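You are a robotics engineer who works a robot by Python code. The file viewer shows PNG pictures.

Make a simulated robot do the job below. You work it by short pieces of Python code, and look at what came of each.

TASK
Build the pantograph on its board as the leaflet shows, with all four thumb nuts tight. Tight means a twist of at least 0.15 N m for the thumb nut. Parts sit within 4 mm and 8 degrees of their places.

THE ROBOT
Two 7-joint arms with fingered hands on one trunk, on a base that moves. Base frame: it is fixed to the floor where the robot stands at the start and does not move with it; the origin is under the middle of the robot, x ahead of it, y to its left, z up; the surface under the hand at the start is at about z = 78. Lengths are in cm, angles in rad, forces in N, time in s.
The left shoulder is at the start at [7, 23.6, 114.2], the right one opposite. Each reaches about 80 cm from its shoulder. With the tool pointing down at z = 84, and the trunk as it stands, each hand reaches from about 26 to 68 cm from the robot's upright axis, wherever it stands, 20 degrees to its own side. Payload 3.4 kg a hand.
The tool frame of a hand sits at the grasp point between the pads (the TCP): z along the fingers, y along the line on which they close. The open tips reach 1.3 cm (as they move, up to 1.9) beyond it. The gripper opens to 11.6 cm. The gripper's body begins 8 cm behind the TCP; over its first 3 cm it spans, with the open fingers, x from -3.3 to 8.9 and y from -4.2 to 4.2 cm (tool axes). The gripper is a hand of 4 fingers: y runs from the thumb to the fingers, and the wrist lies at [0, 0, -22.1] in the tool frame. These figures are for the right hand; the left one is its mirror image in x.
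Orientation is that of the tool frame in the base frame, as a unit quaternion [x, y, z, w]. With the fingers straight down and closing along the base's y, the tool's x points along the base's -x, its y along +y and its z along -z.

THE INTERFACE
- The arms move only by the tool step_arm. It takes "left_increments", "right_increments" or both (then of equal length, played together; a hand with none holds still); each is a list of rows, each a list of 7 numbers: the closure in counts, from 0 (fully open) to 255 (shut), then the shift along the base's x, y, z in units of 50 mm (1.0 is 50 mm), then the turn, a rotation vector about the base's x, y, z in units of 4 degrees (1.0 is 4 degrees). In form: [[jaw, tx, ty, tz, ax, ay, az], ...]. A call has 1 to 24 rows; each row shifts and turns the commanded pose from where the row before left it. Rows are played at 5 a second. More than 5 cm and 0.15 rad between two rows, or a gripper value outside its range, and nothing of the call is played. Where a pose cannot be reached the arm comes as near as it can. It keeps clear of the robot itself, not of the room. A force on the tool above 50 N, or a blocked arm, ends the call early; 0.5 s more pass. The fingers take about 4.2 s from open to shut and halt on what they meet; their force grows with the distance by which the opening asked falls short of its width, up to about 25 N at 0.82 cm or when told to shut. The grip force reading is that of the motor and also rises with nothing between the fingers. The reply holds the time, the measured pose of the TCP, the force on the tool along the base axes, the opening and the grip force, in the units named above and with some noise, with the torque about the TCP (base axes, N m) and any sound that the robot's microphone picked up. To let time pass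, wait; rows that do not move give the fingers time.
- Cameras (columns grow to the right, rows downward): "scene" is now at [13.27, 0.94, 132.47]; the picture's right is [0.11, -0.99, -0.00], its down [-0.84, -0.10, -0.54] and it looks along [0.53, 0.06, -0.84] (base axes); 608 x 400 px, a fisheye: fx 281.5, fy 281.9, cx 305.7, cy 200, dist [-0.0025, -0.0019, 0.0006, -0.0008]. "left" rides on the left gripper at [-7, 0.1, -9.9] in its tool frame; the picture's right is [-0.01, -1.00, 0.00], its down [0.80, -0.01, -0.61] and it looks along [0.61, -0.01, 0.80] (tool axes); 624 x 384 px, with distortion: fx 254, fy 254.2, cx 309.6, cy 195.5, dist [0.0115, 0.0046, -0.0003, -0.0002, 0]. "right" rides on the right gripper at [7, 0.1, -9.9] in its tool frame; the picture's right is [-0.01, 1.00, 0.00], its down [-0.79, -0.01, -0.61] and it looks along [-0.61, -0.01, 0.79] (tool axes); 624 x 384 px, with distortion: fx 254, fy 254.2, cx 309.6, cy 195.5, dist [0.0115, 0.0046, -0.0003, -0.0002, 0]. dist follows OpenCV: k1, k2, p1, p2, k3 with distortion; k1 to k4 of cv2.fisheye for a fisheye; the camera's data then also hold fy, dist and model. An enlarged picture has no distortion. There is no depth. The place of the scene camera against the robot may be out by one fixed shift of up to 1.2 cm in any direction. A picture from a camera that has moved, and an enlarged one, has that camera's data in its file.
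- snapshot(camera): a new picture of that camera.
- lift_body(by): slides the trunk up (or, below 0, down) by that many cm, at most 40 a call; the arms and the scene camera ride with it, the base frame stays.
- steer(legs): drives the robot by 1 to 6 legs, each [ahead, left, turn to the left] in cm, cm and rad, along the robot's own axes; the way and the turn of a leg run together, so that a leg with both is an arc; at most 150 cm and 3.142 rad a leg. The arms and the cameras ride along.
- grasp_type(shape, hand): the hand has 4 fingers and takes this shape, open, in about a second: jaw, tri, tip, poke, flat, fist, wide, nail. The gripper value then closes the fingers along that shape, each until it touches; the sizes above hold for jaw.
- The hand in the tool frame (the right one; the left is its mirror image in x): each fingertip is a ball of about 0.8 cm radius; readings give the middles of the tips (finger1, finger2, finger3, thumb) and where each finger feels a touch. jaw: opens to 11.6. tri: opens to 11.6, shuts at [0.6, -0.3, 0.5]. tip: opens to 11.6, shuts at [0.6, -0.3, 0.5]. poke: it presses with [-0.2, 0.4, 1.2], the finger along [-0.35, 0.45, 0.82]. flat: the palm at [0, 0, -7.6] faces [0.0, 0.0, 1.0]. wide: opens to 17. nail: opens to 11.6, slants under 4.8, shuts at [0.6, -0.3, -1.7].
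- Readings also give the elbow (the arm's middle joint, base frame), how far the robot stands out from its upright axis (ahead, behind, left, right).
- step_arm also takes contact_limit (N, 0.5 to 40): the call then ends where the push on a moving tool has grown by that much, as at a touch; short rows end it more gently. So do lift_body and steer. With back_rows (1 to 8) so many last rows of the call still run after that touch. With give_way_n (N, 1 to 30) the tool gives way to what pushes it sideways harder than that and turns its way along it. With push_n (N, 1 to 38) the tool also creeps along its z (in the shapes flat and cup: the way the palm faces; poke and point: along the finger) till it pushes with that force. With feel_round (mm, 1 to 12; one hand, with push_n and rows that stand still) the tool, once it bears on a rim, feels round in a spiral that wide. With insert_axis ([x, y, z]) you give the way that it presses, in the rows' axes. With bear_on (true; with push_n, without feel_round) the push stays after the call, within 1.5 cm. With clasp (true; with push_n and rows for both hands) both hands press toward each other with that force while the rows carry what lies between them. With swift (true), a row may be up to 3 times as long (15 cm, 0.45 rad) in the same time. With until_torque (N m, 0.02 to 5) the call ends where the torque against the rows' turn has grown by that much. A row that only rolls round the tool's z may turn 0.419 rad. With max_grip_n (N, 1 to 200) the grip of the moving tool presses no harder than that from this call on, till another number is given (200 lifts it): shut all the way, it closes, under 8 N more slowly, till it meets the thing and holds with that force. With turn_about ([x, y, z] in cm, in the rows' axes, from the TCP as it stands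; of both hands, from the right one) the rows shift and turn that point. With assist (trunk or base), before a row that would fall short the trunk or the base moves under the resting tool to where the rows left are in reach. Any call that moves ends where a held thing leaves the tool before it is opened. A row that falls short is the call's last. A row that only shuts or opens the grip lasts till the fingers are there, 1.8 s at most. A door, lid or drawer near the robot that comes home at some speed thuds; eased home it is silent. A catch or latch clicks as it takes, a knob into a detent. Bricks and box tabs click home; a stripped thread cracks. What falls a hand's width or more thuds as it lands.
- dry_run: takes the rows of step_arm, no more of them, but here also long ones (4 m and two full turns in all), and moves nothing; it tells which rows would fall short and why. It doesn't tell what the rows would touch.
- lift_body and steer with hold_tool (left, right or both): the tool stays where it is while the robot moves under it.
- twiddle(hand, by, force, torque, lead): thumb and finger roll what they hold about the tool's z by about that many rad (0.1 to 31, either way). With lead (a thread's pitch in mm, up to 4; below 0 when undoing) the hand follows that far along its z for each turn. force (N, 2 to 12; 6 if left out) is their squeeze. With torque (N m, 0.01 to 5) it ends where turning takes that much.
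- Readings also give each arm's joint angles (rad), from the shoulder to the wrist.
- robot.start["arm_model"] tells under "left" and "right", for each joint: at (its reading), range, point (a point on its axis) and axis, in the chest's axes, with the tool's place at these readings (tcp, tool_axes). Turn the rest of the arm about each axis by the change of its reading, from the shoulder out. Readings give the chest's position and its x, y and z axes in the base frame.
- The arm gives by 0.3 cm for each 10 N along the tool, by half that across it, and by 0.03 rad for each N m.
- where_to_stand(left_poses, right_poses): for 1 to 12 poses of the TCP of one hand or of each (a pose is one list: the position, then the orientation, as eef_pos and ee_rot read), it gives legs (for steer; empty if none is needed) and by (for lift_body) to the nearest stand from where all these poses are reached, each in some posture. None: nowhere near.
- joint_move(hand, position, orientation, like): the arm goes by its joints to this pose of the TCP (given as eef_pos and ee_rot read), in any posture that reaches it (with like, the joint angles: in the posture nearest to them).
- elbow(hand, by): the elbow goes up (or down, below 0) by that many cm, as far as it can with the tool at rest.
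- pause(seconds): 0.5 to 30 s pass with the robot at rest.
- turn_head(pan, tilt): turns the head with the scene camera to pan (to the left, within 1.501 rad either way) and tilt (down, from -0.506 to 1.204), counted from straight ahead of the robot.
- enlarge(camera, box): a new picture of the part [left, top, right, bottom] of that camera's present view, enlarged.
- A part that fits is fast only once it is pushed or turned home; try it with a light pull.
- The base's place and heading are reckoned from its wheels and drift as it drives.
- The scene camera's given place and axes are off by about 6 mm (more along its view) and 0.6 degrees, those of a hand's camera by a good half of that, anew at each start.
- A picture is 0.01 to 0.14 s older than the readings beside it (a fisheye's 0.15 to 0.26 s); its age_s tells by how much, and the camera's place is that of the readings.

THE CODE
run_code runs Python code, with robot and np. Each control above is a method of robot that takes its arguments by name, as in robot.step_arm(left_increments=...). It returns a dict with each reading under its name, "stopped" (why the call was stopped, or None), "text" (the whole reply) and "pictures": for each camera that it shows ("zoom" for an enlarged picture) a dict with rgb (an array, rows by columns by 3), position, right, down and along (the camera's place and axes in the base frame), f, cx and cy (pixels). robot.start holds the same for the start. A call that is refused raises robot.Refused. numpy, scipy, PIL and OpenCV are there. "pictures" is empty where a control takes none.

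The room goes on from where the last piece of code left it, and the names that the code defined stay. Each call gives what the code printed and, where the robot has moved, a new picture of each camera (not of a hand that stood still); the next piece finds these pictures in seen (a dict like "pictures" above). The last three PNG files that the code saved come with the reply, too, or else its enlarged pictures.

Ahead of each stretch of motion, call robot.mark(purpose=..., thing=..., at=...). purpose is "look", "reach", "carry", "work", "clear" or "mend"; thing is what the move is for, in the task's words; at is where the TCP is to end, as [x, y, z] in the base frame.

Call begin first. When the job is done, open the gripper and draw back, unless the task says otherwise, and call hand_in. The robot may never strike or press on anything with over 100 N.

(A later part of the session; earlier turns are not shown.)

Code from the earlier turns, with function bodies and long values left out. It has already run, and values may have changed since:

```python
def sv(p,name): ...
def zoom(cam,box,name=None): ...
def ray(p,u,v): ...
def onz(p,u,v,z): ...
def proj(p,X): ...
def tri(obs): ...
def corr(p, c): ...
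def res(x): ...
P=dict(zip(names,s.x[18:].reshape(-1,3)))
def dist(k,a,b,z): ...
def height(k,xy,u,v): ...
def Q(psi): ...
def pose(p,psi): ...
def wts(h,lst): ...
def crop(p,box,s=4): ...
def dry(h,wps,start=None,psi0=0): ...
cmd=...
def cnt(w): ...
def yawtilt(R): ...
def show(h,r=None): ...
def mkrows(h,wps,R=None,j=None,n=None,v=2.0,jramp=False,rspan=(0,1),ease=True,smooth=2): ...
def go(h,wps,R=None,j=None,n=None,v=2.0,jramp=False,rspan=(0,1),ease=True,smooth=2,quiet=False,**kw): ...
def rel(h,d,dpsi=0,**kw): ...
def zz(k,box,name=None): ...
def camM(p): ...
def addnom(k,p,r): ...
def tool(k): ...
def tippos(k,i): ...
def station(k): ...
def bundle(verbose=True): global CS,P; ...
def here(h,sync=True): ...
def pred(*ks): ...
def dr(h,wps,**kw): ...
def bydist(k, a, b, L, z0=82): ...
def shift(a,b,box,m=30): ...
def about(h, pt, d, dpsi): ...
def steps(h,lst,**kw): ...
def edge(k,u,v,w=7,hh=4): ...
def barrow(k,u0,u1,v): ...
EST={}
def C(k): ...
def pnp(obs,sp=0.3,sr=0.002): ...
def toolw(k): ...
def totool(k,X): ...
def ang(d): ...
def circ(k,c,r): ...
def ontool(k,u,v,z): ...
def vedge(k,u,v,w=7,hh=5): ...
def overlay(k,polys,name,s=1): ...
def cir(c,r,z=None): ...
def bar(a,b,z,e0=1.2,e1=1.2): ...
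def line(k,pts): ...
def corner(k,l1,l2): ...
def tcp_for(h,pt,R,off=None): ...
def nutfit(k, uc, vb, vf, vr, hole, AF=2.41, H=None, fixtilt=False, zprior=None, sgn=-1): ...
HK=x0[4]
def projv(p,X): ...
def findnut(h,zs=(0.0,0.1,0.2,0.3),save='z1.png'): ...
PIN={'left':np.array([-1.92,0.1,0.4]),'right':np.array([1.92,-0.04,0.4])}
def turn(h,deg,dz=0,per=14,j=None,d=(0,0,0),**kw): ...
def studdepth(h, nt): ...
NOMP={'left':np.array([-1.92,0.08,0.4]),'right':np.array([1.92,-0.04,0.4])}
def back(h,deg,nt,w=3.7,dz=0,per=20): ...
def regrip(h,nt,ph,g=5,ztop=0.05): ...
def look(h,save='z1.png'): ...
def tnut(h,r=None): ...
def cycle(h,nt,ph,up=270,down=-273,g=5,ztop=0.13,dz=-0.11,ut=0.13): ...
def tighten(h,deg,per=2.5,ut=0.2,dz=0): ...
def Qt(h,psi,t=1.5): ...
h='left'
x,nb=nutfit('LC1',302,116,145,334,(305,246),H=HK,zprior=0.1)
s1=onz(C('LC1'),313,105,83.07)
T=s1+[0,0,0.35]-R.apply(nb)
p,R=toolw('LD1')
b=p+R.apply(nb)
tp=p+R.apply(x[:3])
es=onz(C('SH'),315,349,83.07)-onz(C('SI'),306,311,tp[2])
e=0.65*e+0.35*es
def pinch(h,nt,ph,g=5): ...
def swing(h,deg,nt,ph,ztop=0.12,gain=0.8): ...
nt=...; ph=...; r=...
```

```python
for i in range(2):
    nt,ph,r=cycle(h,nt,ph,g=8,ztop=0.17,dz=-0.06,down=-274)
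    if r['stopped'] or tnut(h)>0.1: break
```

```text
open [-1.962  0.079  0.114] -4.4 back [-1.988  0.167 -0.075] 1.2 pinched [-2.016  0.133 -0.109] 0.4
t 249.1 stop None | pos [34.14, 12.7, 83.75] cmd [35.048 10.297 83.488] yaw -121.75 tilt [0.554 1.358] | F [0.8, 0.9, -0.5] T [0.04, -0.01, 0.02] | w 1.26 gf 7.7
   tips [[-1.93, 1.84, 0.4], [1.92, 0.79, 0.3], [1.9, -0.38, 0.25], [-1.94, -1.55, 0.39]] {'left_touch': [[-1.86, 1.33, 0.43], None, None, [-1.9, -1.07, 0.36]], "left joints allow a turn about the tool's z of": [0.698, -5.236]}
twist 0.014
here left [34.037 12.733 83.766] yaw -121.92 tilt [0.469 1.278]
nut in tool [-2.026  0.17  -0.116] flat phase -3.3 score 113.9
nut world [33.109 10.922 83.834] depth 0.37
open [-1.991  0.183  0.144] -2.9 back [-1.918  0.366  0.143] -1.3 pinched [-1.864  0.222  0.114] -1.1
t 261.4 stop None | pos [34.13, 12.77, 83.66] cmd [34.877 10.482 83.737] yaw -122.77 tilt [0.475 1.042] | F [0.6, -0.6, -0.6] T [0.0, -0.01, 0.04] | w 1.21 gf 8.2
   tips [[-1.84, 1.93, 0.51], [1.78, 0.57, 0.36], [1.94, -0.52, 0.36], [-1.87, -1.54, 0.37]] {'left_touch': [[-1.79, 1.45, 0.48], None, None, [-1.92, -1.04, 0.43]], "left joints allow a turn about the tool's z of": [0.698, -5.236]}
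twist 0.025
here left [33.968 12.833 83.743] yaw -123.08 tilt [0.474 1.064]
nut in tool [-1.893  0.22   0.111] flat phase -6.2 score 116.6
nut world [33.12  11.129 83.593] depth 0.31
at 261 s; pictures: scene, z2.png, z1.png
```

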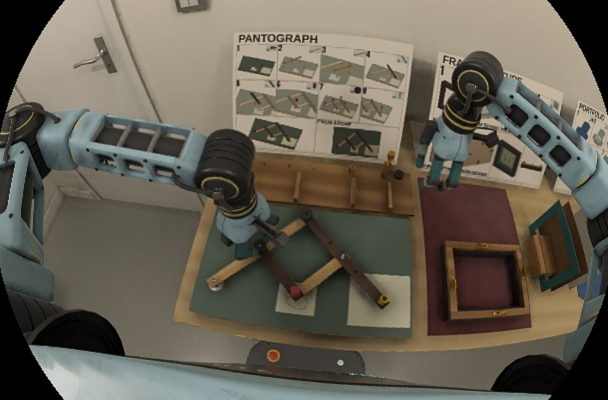

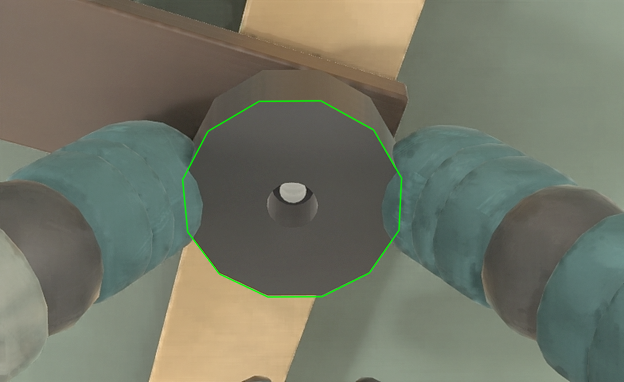

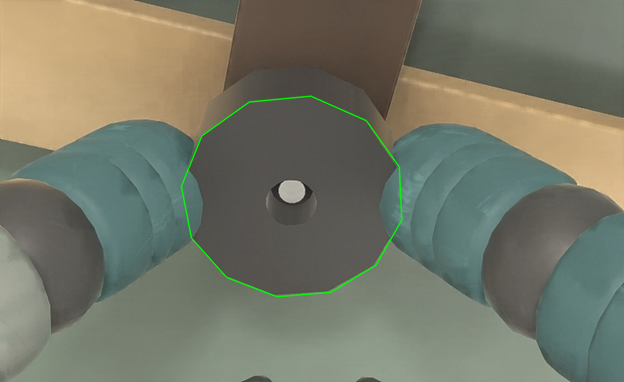

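```python
def final(h,up=180,ztop=0.13):
    steps(h,[([0,0,0],0,cnt(3.7))])
    n0,p0=look(h,None)
    swing(h,up,n0,p0,ztop=ztop,gain=0.6)
    n1,p1=look(h,None)
    assert np.linalg.norm((n1-NOMP[h])[:2])<0.5
    if abs(n1[2]-ztop)>0.14:
        steps(h,[([0,0,(ztop-n1[2])*0.7],)]); n1,p1=look(h,None)
    pinch(h,n1,p1,23)
    n2,p2=look(h,'z2.png'); PIN[h][:2]=n2[:2]
    r=tighten(h,110,per=5,ut=0.2,dz=-0.04)
    nt,ph=look(h); return nt,ph,r
nt,ph,r=final(h)
zz('RF1',[310,255,414,325],'z3.png')
```

```text
t 262.5 stop None | pos [34.07, 12.73, 83.89] cmd [33.968 12.833 83.743] yaw -122.77 tilt [0.475 1.042] | F [-0.1, 0.0, 0.6] T [-0.02, -0.01, -0.01] | w 3.78 gf 0.0
   tips [[-1.92, 2.75, 0.55], [1.84, 2.57, 0.55], [1.89, -2.6, 0.38], [-1.92, -2.57, 0.38]] {'left_mean force': [0.41, -0.21, -0.13], 'right_mean force': [-0.11, -0.18, -0.07], "left joints allow a turn about the tool's z of": [0.698, -5.236]}
here left [34.031 12.802 83.744] yaw -122.90 tilt [0.362 1.052]
nut in tool [-1.956  0.224  0.207] flat phase -4.5 score 124.2
nut world [33.158 11.043 83.5  ] depth 0.31
t 265.4 stop None | pos [32.33, 9.2, 83.65] cmd [34.031 12.802 83.744] yaw 61.75 tilt [-0.807 -0.883] | F [0.2, -0.6, -0.1] T [0.01, 0.02, -0.01] | w 3.76 gf 0.2
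   tips [[-1.89, 2.68, 0.43], [1.84, 2.57, 0.55], [1.89, -2.6, 0.38], [-1.92, -2.57, 0.38]] {"left joints allow a turn about the tool's z of": [4.014, -1.92]}
here left [32.313  9.261 83.671] yaw 61.51 tilt [-0.849 -0.929]
nut in tool [-2.075  0.141  0.157] flat phase -1.7 score 118.1
nut world [33.177 11.149 83.47 ] depth 0.29
t 267.7 stop None | pos [32.33, 9.21, 83.63] cmd [32.313  9.261 83.671] yaw 61.50 tilt [-0.849 -1.039] | F [0.5, -0.8, 0.3] T [0.03, 0.03, 0.01] | w 1.33 gf 23.1
   tips [[-1.89, 1.69, 0.36], [1.91, 0.34, 0.44], [1.87, -0.5, 0.39], [-1.91, -1.56, 0.3]] {'left_mean force': [-0.27, -0.19, 0.17], 'left_touch': [[-1.82, 1.23, 0.39], None, None, [-1.94, -1.17, 0.34]], 'right_mean force': [0.17, 0.1, 0.0], "left joints allow a turn about the tool's z of": [4.014, -1.92]}
here left [32.232  9.228 83.627] yaw 61.39 tilt [-0.778 -0.93 ]
nut in tool [-2.046  0.031  0.069] flat phase -2.6 score 135.6
nut world [33.183 11.037 83.516] depth 0.29
t 274.3 stop stopped in row 21 (left hand): the torque grew by the amount asked; the commanded pose is now the measured one | pos [31.73, 12.33, 83.61] cmd [32.232  9.228 83.627] yaw -39.62 tilt [-1.207  1.044] | F [-0.2, -1.7, -0.5] T [-0.02, -0.01, 0.19] | w 1.34 gf 23.1
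   tips [[-1.87, 1.63, 0.32], [1.91, 0.34, 0.44], [1.87, -0.5, 0.39], [-1.87, -1.68, 0.3]] {'left_touch': [[-1.88, 1.16, 0.41], None, None, [-1.78, -1.13, 0.31]], "left joints allow a turn about the tool's z of": [2.269, -3.84], 'stopped in row 21 (left hand)': 'the torque grew by the amount asked; the commanded pose is now the measured one'}
twist 0.220
here left [31.742 12.336 83.598] yaw -39.70 tilt [-1.277  0.944]
nut in tool [-2.04   0.03  -0.006] flat phase -12.9 score 120.2
nut world [33.33  11.056 83.547] depth 0.31
at 274 s; pictures: scene, left, z2.png, z1.png, z3.png
```

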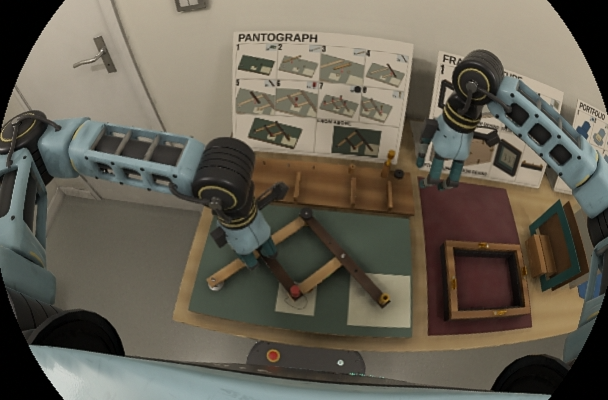

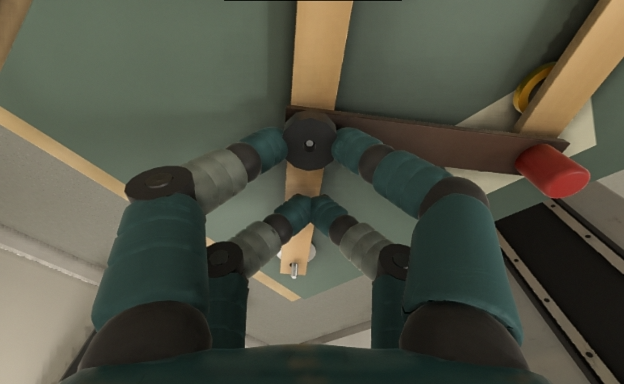

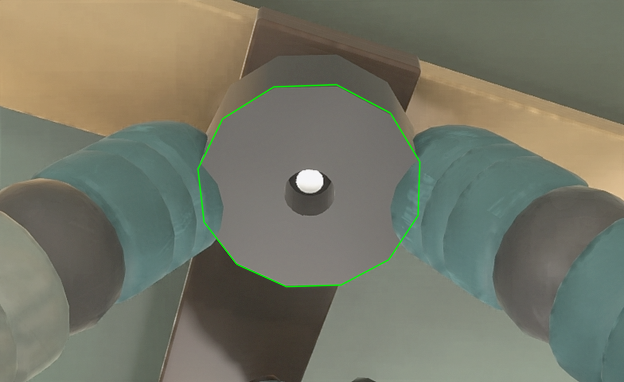

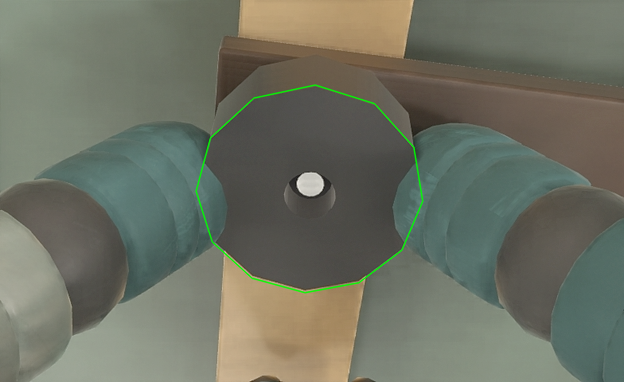

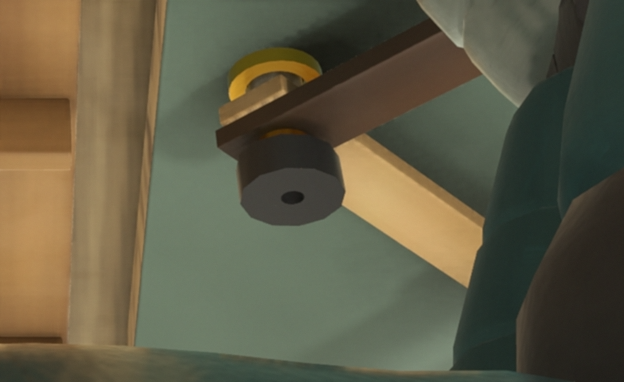

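```python
PIN[h][:2]=nt[:2]
r=tighten(h,20,per=2.5,ut=0.1)
nt,ph=look(h)
```

```text
t 277.1 stop stopped in row 7 (left hand): the torque grew by the amount asked; the commanded pose is now the measured one | pos [32.1, 12.46, 83.63] cmd [31.742 12.336 83.598] yaw -53.64 tilt [-1.172  1.492] | F [-0.7, -1.5, 0.0] T [0.02, 0.03, 0.26] | w 1.34 gf 22.8
   tips [[-1.87, 1.63, 0.32], [1.91, 0.34, 0.44], [1.87, -0.5, 0.39], [-1.87, -1.68, 0.3]] {'left_touch': [[-1.86, 1.07, 0.5], None, None, [-1.77, -1.25, 0.36]], "left joints allow a turn about the tool's z of": [1.92, -4.014], 'stopped in row 7 (left hand)': 'the torque grew by the amount asked; the commanded pose is now the measured one'}
twist 0.290
here left [32.001 12.504 83.677] yaw -53.70 tilt [-1.139  1.414]
nut in tool [-2.05   0.016  0.021] flat phase 14.4 score 114.8
nut world [33.226 10.863 83.591] depth 0.30
at 277 s; pictures: scene, left, z1.png
```

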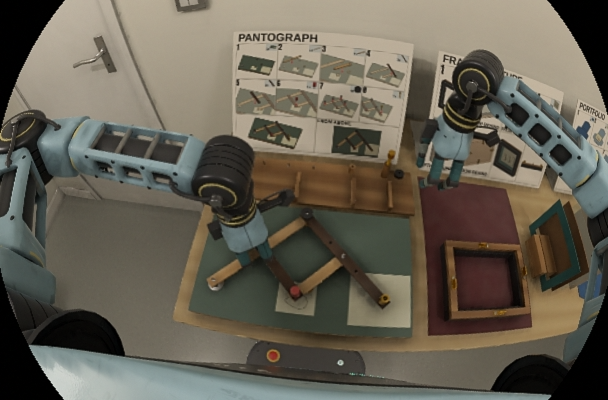

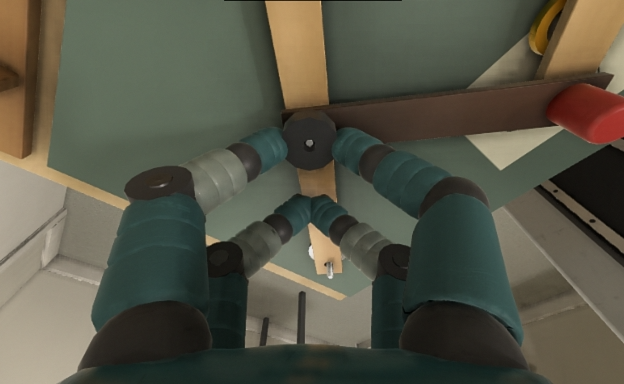

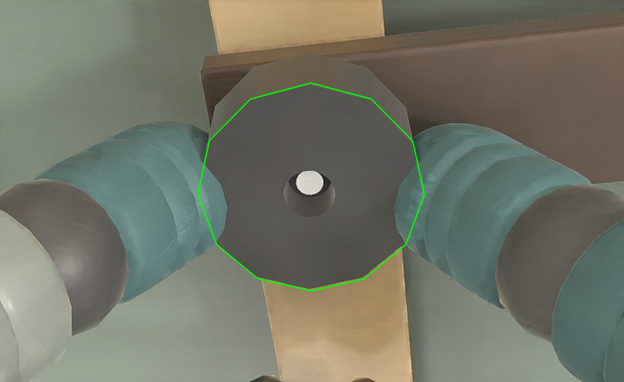

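```python
h='left'
robot.mark(purpose='clear',thing='thumb nut',at=(cmd[h]['p']+[0,0,4]).tolist())
steps(h,[([0,0,0],0,cnt(3.3))])
p0,_=here(h)
RN=Qt(h,60); T=tcp_for(h,[*P['N1'][:2],80.1],RN,off=[-1.9,0.1,0.1]); print(T)
robot.mark(purpose='reach',thing='thumb nut',at=T.tolist())
wp=[p0+[0,0,4.5],[45,16,88],T+[0,0,6],T+[0,0,2.8]]
print(dr(h,wp,R=RN,rspan=(0.1,0.92),n=22))
go(h,wp,R=RN,rspan=(0.1,0.92),n=22)
here(h,False)
zz('LE1',[180,60,420,240],'z1.png'); pred('LE1')
zz('SK',[200,200,410,320],'z2.png')
here('right'); zz('RI1',[165,95,269,159],'z3.png'); pred('RI1')
```

```text
t 278.3 stop None | pos [32.1, 12.48, 83.61] cmd [32.001 12.504 83.677] yaw -54.00 tilt [-1.167  1.495] | F [-0.2, 0.0, -0.3] T [-0.02, 0.01, 0.02] | w 3.29 gf 0.2
   tips [[-1.93, 2.5, 0.53], [1.98, 2.4, 0.48], [1.9, -2.35, 0.34], [-1.93, -2.45, 0.49]] {'left_mean force': [-0.11, -0.17, 0.17], 'right_mean force': [-0.04, 0.36, -0.07], "left joints allow a turn about the tool's z of": [1.92, -4.014]}
here left [32.099 12.645 83.615] yaw -54.03 tilt [-1.221  1.336]
[54.536 17.829 80.25 ]
every row is in reach
left fingertips at the last pose, as now bent (base frame): [[53.3, 20.6, 82.5], [51.5, 17.3, 82.6], [55.7, 14.9, 82.7], [57.6, 18.1, 82.5]]
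t 283.1 stop None | pos [54.65, 17.77, 83.16] cmd [54.536 17.829 83.05 ] yaw 60.16 tilt [-0.861 -1.029] | F [-0.6, -0.9, -0.3] T [0.02, -0.02, -0.02] | w 3.26 gf 0.1
   tips [[-1.93, 2.5, 0.53], [1.98, 2.4, 0.48], [1.9, -2.35, 0.34], [-1.92, -2.4, 0.47]] {"left joints allow a turn about the tool's z of": [3.142, -2.793]}
here left [54.57  17.827 83.063] yaw 60.03 tilt [-0.93  -0.986]
LE1 {'C0': [96.0, 86.0], 'C1': [281.0, 313.0], 'N1': [329.0, 131.0], 'N2': [425.0, 254.0], 'N3': [460.0, 354.0], 'Cc': [89.0, 8.0], 'p1': [320.0, 53.0]}
here right [ 47.046 -20.096  91.913] yaw 89.93 tilt [ 0.212 -0.147]
RI1 {'B1t': [568.0, 324.0], 'N4': [294.0, 215.0]}
at 283 s; pictures: scene, left, z1.png, z2.png, z3.png
```

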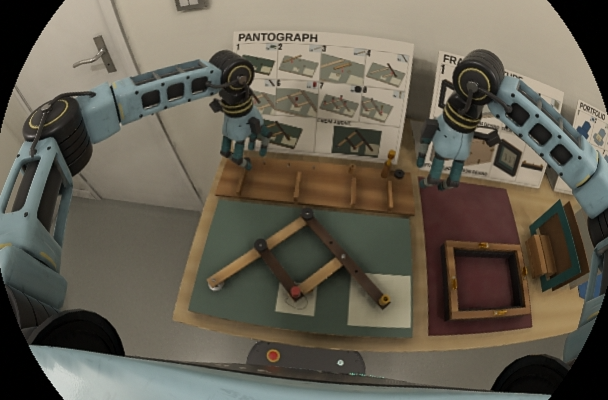

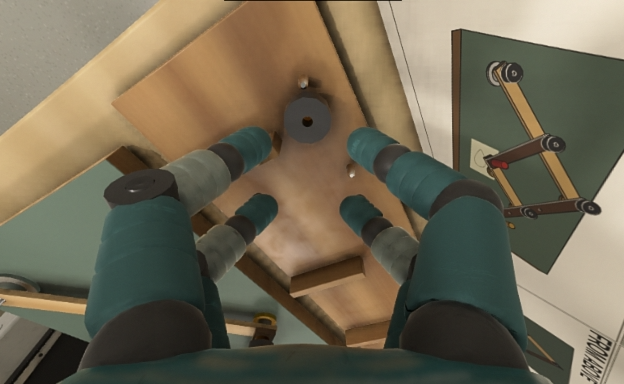

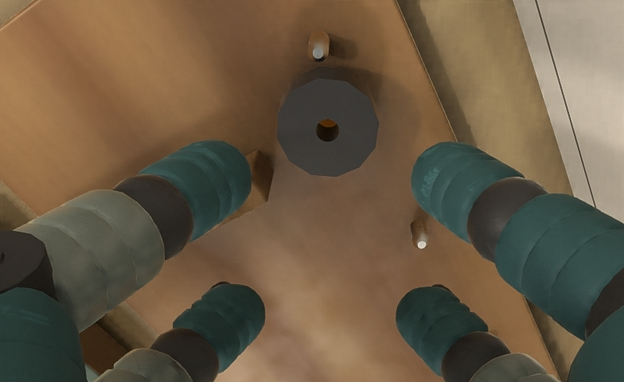

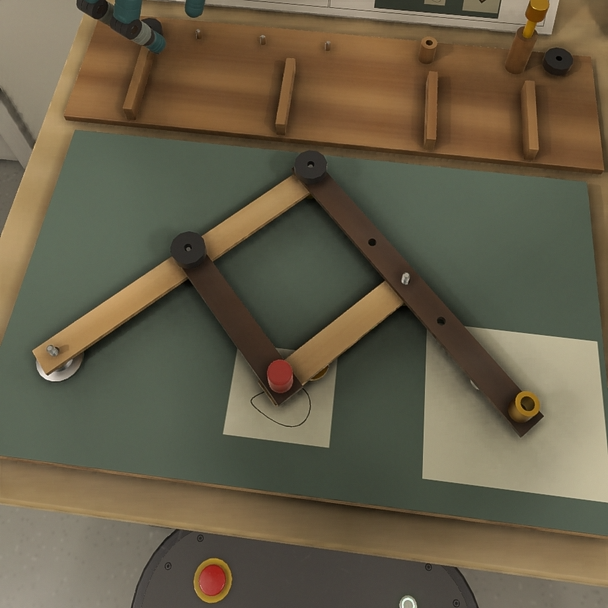

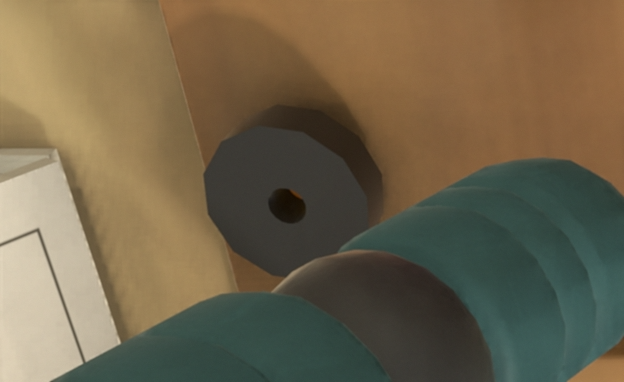

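```python
h='right'
n4=onz(C('RI1'),287,206,80.1); print(n4,P['N4'])
RN=Qt(h,255); T=tcp_for(h,(n4+P['N4'])/2,RN,off=[1.9,-0.03,0.12]); print(T,RN.apply([-3.8,0,0]))
robot.mark(purpose='reach',thing='thumb nut',at=T.tolist())
print(dr(h,[T+[0,0,9.3]],R=RN,n=24,ease=False))
go(h,[T+[0,0,9.3]],R=RN,n=16,j=cnt(3.4),swift=True)
here(h,False)
zz('RJ1',[210,20,410,145],'z1.png'); pred('RJ1')
```

```text
[ 55.949 -17.763  80.1  ] [ 55.882 -17.616  80.095]
[ 55.454 -19.529  80.267] [-0.983 -3.669  0.099]
every row is in reach
right fingertips at the last pose, as now bent (base frame): [[58.4, -18.4, 89.0], [57.3, -22.0, 89.2], [52.7, -20.8, 89.2], [53.7, -17.1, 89.1]]
t 287.1 stop None | pos [55.52, -19.38, 89.59] cmd [ 55.454 -19.529  89.567] yaw -104.95 tilt [-0.532 -1.565] | F [-0.9, -0.3, -0.5] T [0.0, 0.0, -0.02] | w 3.29 gf 0.0
   tips [[1.91, 2.54, 0.57], [-1.96, 2.5, 0.5], [-1.96, -2.53, 0.51], [1.83, -2.46, 0.51]] {"right joints allow a turn about the tool's z of": [5.236, -0.698]}
here right [ 55.423 -19.376  89.614] yaw -104.90 tilt [-0.468 -1.565]
RJ1 {'B1t': [105.0, 254.0], 'N4': [313.0, 193.0], 'pen': [229.0, 81.0]}
at 287 s; pictures: scene, right, z1.png
```

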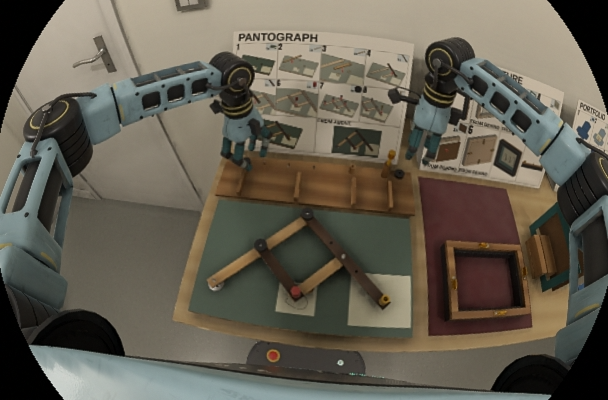

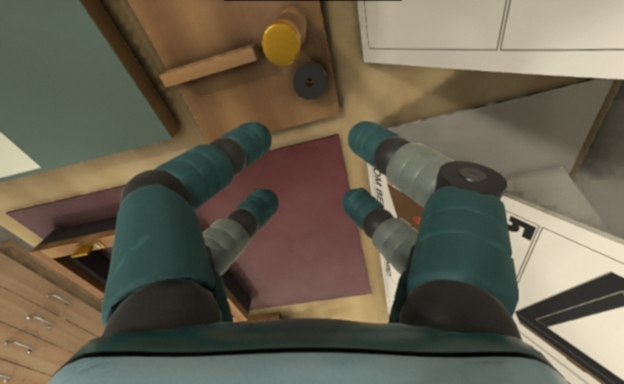

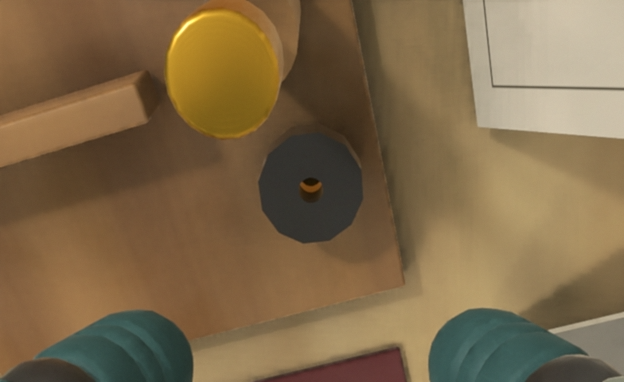

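```python
pnp([('RJ1','N4',311,190),('RJ1','pen',222,75)],sp=0.15); EST['R_']=EST['RJ']
print('leaflet2 base',onz(C('R_now'),366,175,78),onz(C('R_now'),390,318,78),'leaflet1',onz(C('R_now'),363,62,78)); del EST['R_']
cmd[h]['p'],cmd[h]['R']=toolw('RJ1')
T=tcp_for(h,P['N4'],cmd[h]['R'],off=[1.9,-0.03,0.12])
print('knuckles',[T+cmd[h]['R'].apply(v) for v in([3,6.1,-3.2],[-3,6.1,-3.2],[-0.8,6.1,-3.2])])
go(h,[T+[0,0,7],T+[0,0,2.3]],n=8,contact_limit=3)
here(h,False)
zz('RK1',[200,40,420,175],'z1.png'); pred('RK1'); zz('SL',[365,110,455,200],'z2.png')
```

```text
pnp RJ world shift [ 0.061 -0.102 -0.087] rot deg [ 0.002  0.063 -0.034] res [-1.1  0.1  0.7 -0. ]
leaflet2 base [ 58.966 -28.304  78.   ] [ 59.106 -60.203  78.   ] leaflet1 [ 60.069 -17.818  78.   ]
knuckles [array([ 62.119, -18.043,  83.37 ]), array([ 60.573, -23.838,  83.543]), array([ 61.14 , -21.713,  83.48 ])]
t 290.4 stop None | pos [55.37, -19.29, 82.82] cmd [ 55.422 -19.456  82.57 ] yaw -104.95 tilt [-0.532 -1.565] | F [-0.4, -1.0, -0.3] T [-0.01, -0.01, -0.03] | w 3.29 gf 0.1
   tips [[1.91, 2.54, 0.57], [-1.96, 2.5, 0.5], [-1.96, -2.53, 0.51], [1.83, -2.46, 0.51]] {"right joints allow a turn about the tool's z of": [5.236, -0.698]}
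here right [ 55.155 -19.349  82.617] yaw -104.98 tilt [-0.457 -1.593]
RK1 {'B1t': [48.0, 329.0], 'N4': [328.0, 231.0], 'pen': [195.0, 176.0]}
at 290 s; pictures: scene, right, z1.png, z2.png
```

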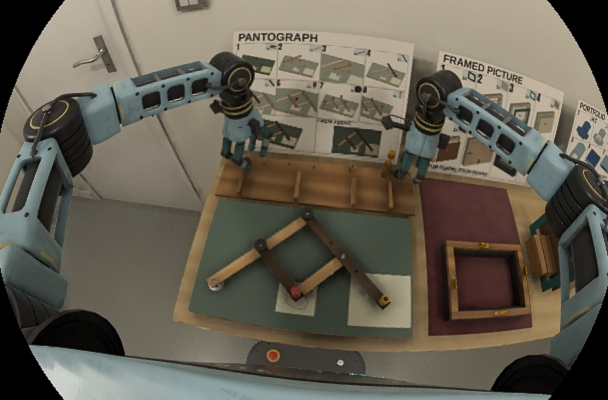

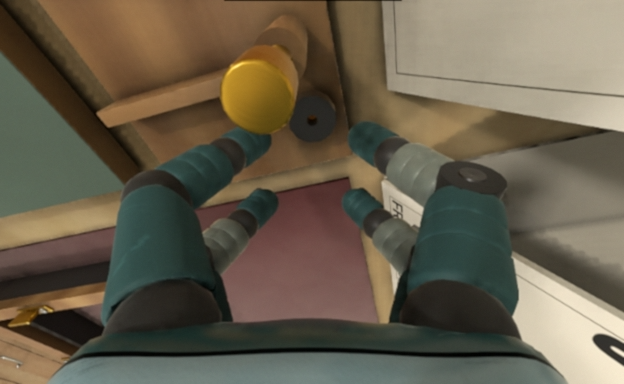

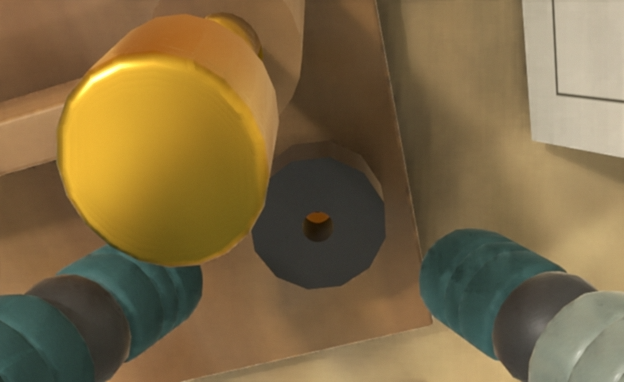

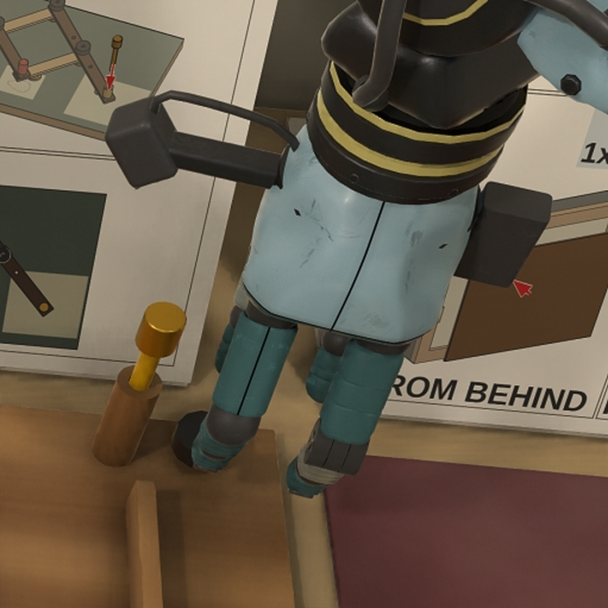

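```python
z=bydist('RK1',(252,223),(385,223),2.43); print(z)
nn=onz(C('RK1'),318,226.5,80.1); print(nn,totool('RK1',nn))
here(h)
T=tcp_for(h,nn,cmd[h]['R'],off=[1.92,-0.03,0.14])
go(h,[T+[0,0,1.3],T],n=6,contact_limit=3)
nt,ph=look(h)
```

```text
79.88962953182008
[ 55.729 -17.482  80.1  ] [2.023 0.072 2.459]
here right [ 55.155 -19.349  82.617] yaw -104.98 tilt [-0.457 -1.593]
t 292.1 stop None | pos [55.62, -19.47, 80.36] cmd [ 55.262 -19.34   80.295] yaw -104.95 tilt [-0.532 -1.565] | F [-0.3, 0.3, -0.2] T [-0.04, -0.03, 0.0] | w 3.29 gf 0.0
   tips [[1.91, 2.54, 0.57], [-1.96, 2.5, 0.5], [-1.96, -2.53, 0.51], [1.83, -2.46, 0.51]] {"right joints allow a turn about the tool's z of": [5.236, -0.698]}
here right [ 55.578 -19.547  80.357] yaw -104.96 tilt [-0.512 -1.578]
nut in tool [ 2.055 -0.185  0.112] flat phase -5.9 score 131.4
nut world [ 55.93  -17.517  80.185] depth 0.66
at 292 s; pictures: scene, right, z1.png
```

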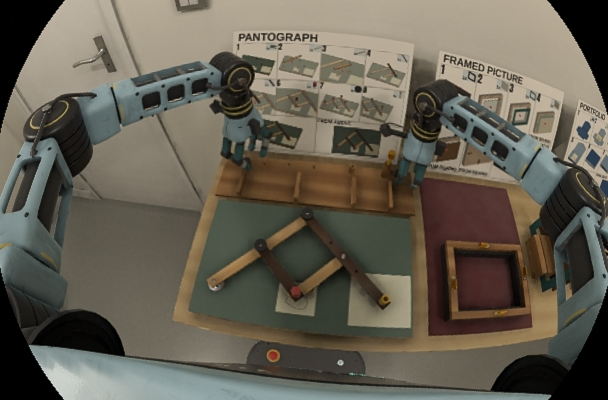

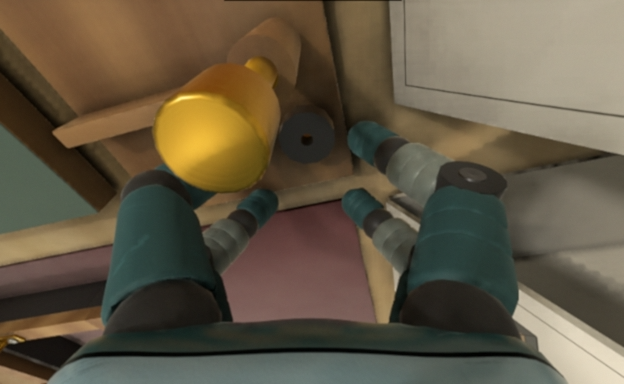

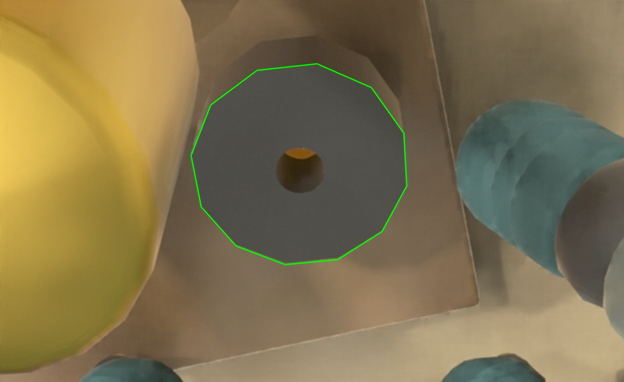

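```python
R=cmd[h]['R']; PIN[h]=NOMP[h].copy()
steps(h,[(R.apply([0.11,-0.09,0])*[1,1,0],5.5)],turn_about=R.apply(PIN[h]).tolist())
nt,ph=look(h,'z2.png')
if abs(nt[0]-1.92)<0.12:
    pinch(h,nt,ph,6); steps(h,[([0,0,0],),([0,0,0],)])
    nt,ph=look(h)
```

```text
t 292.6 stop None | pos [55.75, -19.35, 80.33] cmd [ 55.52  -19.417  80.357] yaw -99.81 tilt [-0.461 -1.587] | F [0.4, 0.0, -0.3] T [-0.01, -0.01, 0.0] | w 3.29 gf 0.1
   tips [[1.91, 2.54, 0.57], [-1.96, 2.5, 0.5], [-1.96, -2.53, 0.51], [1.83, -2.46, 0.51]] {"right joints allow a turn about the tool's z of": [5.411, -0.698]}
here right [ 55.597 -19.356  80.307] yaw -99.74 tilt [-0.464 -1.602]
nut in tool [ 1.944 -0.117  0.071] flat phase -1.3 score 113.6
nut world [ 55.81  -17.423  80.18 ] depth 0.67
t 294.6 stop None | pos [55.74, -19.35, 80.33] cmd [ 55.597 -19.356  80.307] yaw -99.81 tilt [-0.461 -1.587] | F [0.0, 0.1, 0.3] T [-0.01, -0.02, 0.02] | w 1.23 gf 5.7
   tips [[1.86, 1.82, 0.46], [-1.87, 0.73, 0.45], [-1.89, -0.33, 0.43], [1.89, -1.74, 0.42]] {'left_mean force': [-0.15, 0.02, -0.1], 'right_mean force': [-0.07, 0.21, 0.04], 'right_touch': [[1.98, 1.17, 0.41], None, None, [1.85, -1.06, 0.46]], "right joints allow a turn about the tool's z of": [5.411, -0.698]}
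t 295.1 stop None | pos [55.74, -19.35, 80.33] cmd [ 55.597 -19.356  80.307] yaw -99.81 tilt [-0.461 -1.587] | F [0.3, 0.8, 0.1] T [-0.01, -0.04, -0.01] | w 1.23 gf 5.3
   tips [[1.86, 1.82, 0.46], [-1.87, 0.73, 0.45], [-1.89, -0.33, 0.43], [1.89, -1.74, 0.42]] {'left_mean force': [-0.08, 0.52, 0.14], 'right_mean force': [-0.02, 0.25, 0.15], 'right_touch': [[1.91, 1.14, 0.42], None, None, [1.83, -1.15, 0.33]], "right joints allow a turn about the tool's z of": [5.411, -0.698]}
here right [ 55.597 -19.356  80.307] yaw -99.75 tilt [-0.464 -1.599]
nut in tool [1.903 0.026 0.069] flat phase -3.7 score 103.8
nut world [ 55.944 -17.488  80.182] depth 0.65
at 295 s; pictures: scene, right, z2.png, z1.png
```

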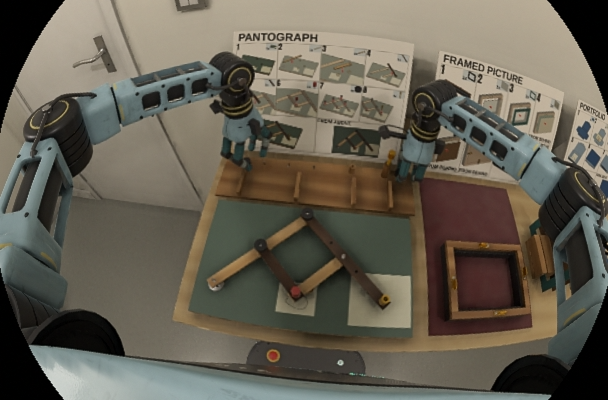

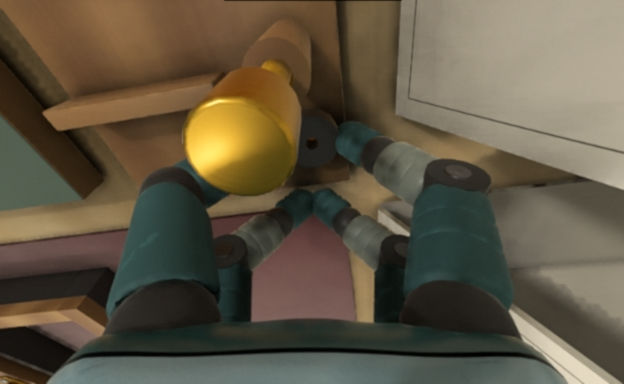

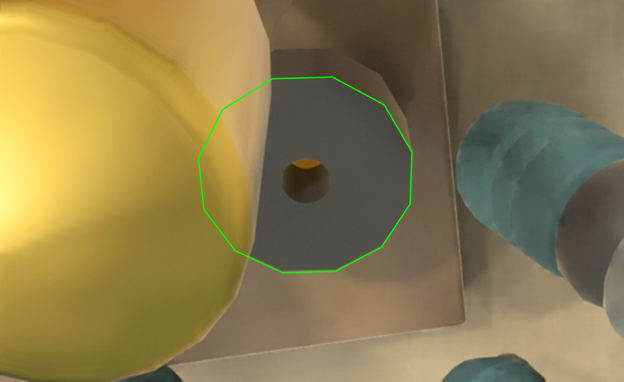

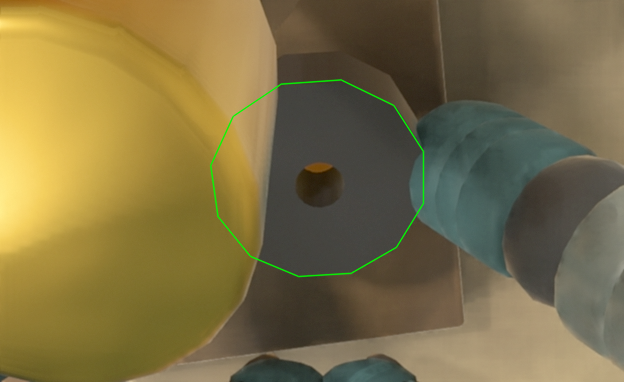

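```python
zz('SM',[320,235,365,280]); 
P['sB1']=onz(C('SK'),407,275,83.05); print(P['sB1'])
RN=Qt(h,305); T=tcp_for(h,P['sB1']+[0,0,3.8],RN,off=[1.92,0.02,1.5]); print(T)
robot.mark(purpose='carry',thing='thumb nut',at=(T-[0,0,4.5]).tolist())
p0,_=here(h)
wp=[p0+[0,-0.3,11.5],[45,-19,91.5],T+[0,0,1.5],T]
print(dr(h,wp,R=RN,rspan=(0.4,0.95),n=22))
go(h,wp,R=RN,rspan=(0.4,0.95),n=22)
here(h,False)
zz('RL1',[230,75,390,180],'z1.png'); zz('SN',[315,230,365,280],'z3.png'); zz('RL2',[180,0,480,150],'z2.png'); pred('RL1','RL2','SN')
```

```text
[32.891 -4.568 83.05 ]
[33.953 -6.119 88.4  ]
here right [ 55.597 -19.356  80.307] yaw -99.75 tilt [-0.464 -1.599]
every row is in reach
right fingertips at the last pose, as now bent (base frame): [[34.4, -3.5, 87.9], [35.7, -7.2, 88.1], [34.8, -7.9, 88.1], [31.5, -5.5, 88.0]]
t 300.0 stop None | pos [33.98, -6.02, 88.61] cmd [33.953 -6.119 88.4  ] yaw -54.88 tilt [ 1.163 -0.991] | F [0.4, -0.2, -0.8] T [0.0, 0.0, 0.03] | w 1.22 gf 6.0
   tips [[1.86, 1.82, 0.46], [-1.87, 0.73, 0.45], [-1.89, -0.33, 0.43], [1.89, -1.74, 0.42]] {'right_touch': [[1.88, 1.3, 0.48], None, None, [1.79, -1.08, 0.42]], "right joints allow a turn about the tool's z of": [5.236, -0.698]}
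here right [34.031 -6.086 88.413] yaw -54.86 tilt [ 1.068 -0.957]
RL1 {'r2': [309.0, 56.0], 'Q1': [160.0, 62.0], 'sB1': [308.0, 100.0], 'hC1': [520.0, 47.0], 'sB1L': [307.0, 104.0]}
RL2 {'r1': [622.0, 122.0], 'r2': [269.0, 185.0], 'Q1': [184.0, 188.0], 'sB1': [269.0, 210.0], 'hC1': [390.0, 180.0], 'sB1L': [268.0, 213.0]}
SN {'r1': [29.0, 11.0], 'r2': [323.0, 340.0], 'r3': [37.0, 572.0], 'Q1': [397.0, 447.0], 'q1': [117.0, 550.0], 'sB1': [334.0, 300.0], 'hC1': [226.0, 198.0], 'sB1L': [337.0, 299.0]}
at 300 s; pictures: scene, right, z1.png, z3.png, z2.png
```

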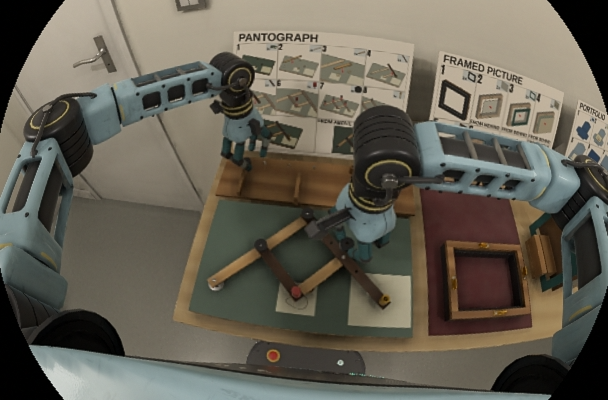

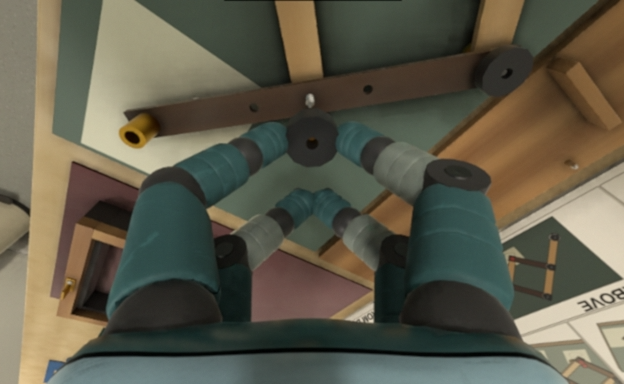

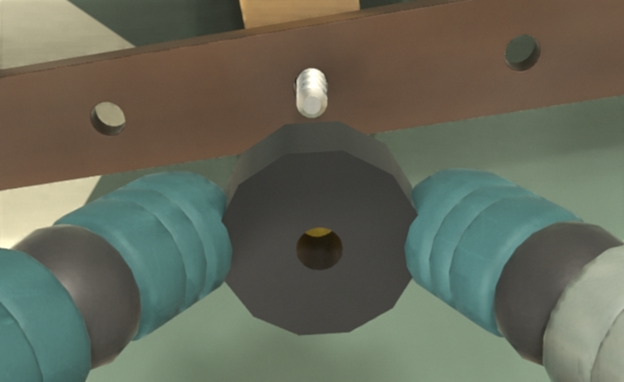

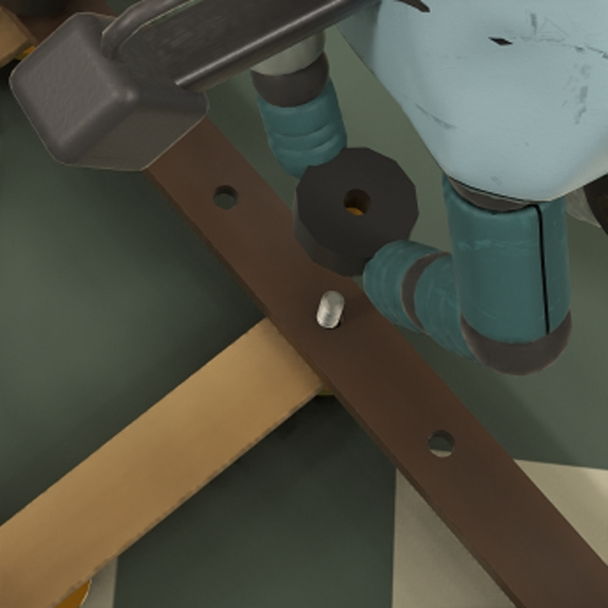

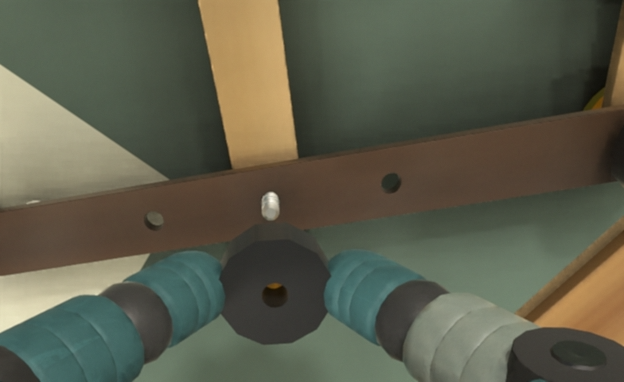

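```python
x,nb=nutfit('RL1',318,122,153,334,(319,248),H=HK,zprior=0.1,sgn=1)
zc=bydist('RL1',(108,118),(522,52),7.36); print('C top',zc)
zc=(zc+81.87)/2
P['k3']=onz(C('RL1'),108,118,zc); P['k1']=onz(C('RL1'),522,52,zc); s3=onz(C('RL1'),313,106,zc+1.19); print(s3,(P['k1']+P['k3'])/2)
p,R=here(h)
T=s3+[0,0,0.4]-R.apply(nb)
go(h,[T+[0,0,1.5],T],n=6)
here(h,False)
zz('RM1',[210,70,410,195],'z1.png'); zz('SO',[315,230,365,280],'z3.png'); pred('RM1')
```

```text
RL1 [117.7 151.5 333.7] top [ 1.962  0.043 -0.059] tilt -3.3 H 0.900 res [ 1.5 -0.4 -1.3 -0.   0.1  0.  -2. ] bottom [2.044 0.043 1.339]
C top 81.86351288651443
[33.013 -4.604 83.057] [33.021 -4.665 81.867]
here right [34.031 -6.086 88.413] yaw -54.86 tilt [ 1.068 -0.957]
t 301.6 stop None | pos [34.18, -6.12, 85.04] cmd [34.129 -6.277 84.845] yaw -54.88 tilt [ 1.163 -0.991] | F [0.1, -0.2, -0.2] T [0.01, -0.02, -0.01] | w 1.22 gf 5.9
   tips [[1.86, 1.82, 0.46], [-1.87, 0.73, 0.45], [-1.89, -0.33, 0.43], [1.89, -1.74, 0.42]] {'right_touch': [[1.89, 1.32, 0.41], None, None, [1.8, -1.1, 0.48]], "right joints allow a turn about the tool's z of": [5.411, -0.873]}
here right [33.968 -6.154 84.942] yaw -54.81 tilt [ 1.083 -1.03 ]
RM1 {'r2': [316.0, 117.0], 'Q1': [168.0, 121.0], 'sB1': [316.0, 171.0], 'hC1': [530.0, 115.0], 'sB1L': [314.0, 176.0], 'k3': [114.0, 182.0], 'k1': [532.0, 119.0]}
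at 302 s; pictures: scene, right, z1.png, z3.png
```

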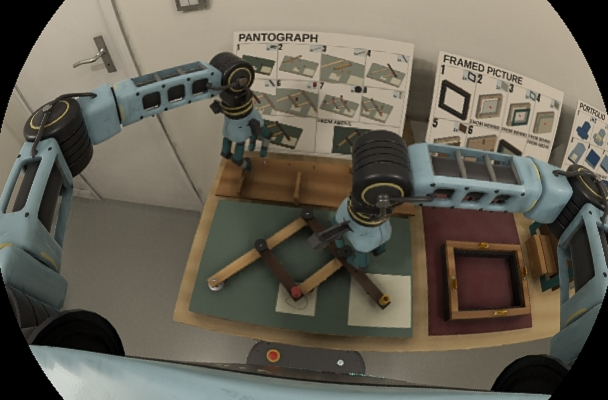

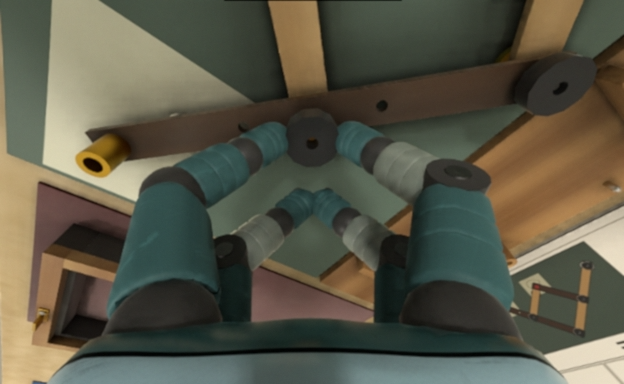

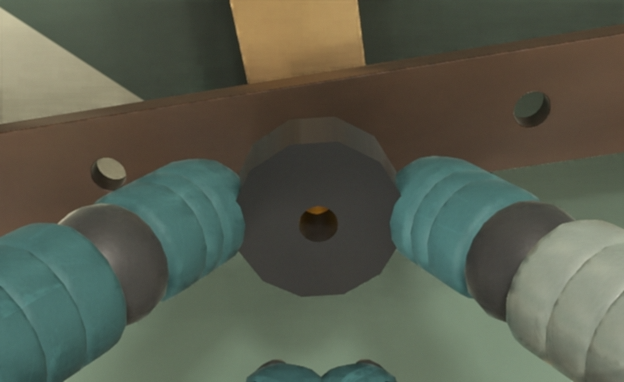

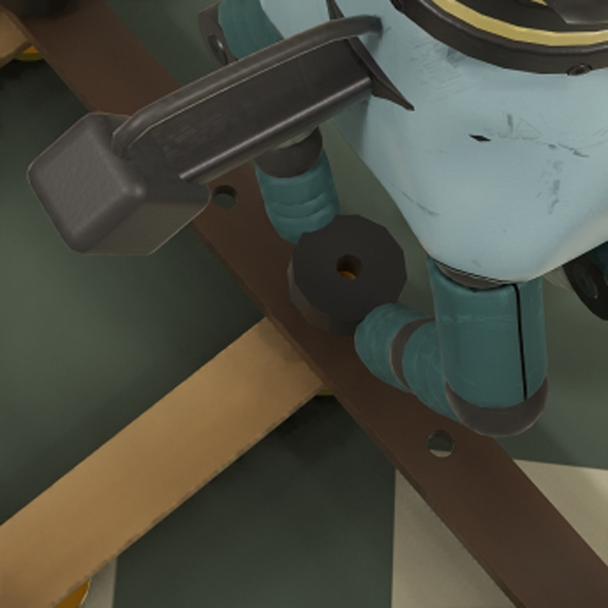

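```python
x,nb=nutfit('RM1',316,117,143,295,(319,224),H=HK,zprior=0.1,sgn=1)
pnp([('RM1','k3',108,173),('RM1','k1',532,109)],sp=0.2)
p,R=toolw('RM1'); b=p+R.apply(nb); tp=p+R.apply(x[:3]); e=s3-b; print(b,e)
es=onz(C('SN'),333,299,83.06)-onz(C('SO'),349,267,tp[2]); print('scene',es)
e=0.7*e+0.3*es; assert np.linalg.norm(e[:2])<0.3
cmd[h]['p'],cmd[h]['R']=p,R
steps(h,[([e[0]*0.85,e[1]*0.85,-0.05],),([0,0,-0.15],)])
here(h,False); zz('RN1',[210,70,410,195],'z1.png'); zz('SP',[315,230,365,280],'z3.png')
print(shift('RM1','RN1',(505,85,560,135)),shift('RM1','RN1',(85,150,132,192)),shift('SO','SP',(325,245,372,290)))
```

```text
RM1 [117.3 142.5 295.5] top [1.901 0.059 0.061] tilt -1.7 H 0.900 res [ 0.4 -0.1 -0.4 -0.  -0.   0.  -0.5] bottom [1.943 0.059 1.46 ]
pnp RM world shift [ 0.158 -0.131 -0.076] rot deg [-0.011 -0.008  0.013] res [ 0.2  0.1 -0.1 -0.1]
[33.085 -4.692 83.358] [-0.072  0.088 -0.301]
scene [-0.086  0.135 -1.698]
t 302.5 stop None | pos [34.07, -6.16, 84.7] cmd [34.063 -6.2   84.668] yaw -54.87 tilt [ 1.009 -1.04 ] | F [1.1, -0.5, 0.4] T [0.02, 0.0, 0.0] | w 1.22 gf 6.2
   tips [[1.86, 1.82, 0.46], [-1.87, 0.73, 0.45], [-1.89, -0.33, 0.43], [1.89, -1.74, 0.42]] {'right_touch': [[1.97, 1.35, 0.37], None, None, [1.76, -1.15, 0.39]], "right joints allow a turn about the tool's z of": [5.411, -0.873]}
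here right [34.035 -6.111 84.68 ] yaw -54.92 tilt [ 1.016 -0.965]
(1, 15, 0.98) (-3, 13, 0.81) (-8, 7, 0.94)
at 303 s; pictures: scene, z1.png, z3.png
```

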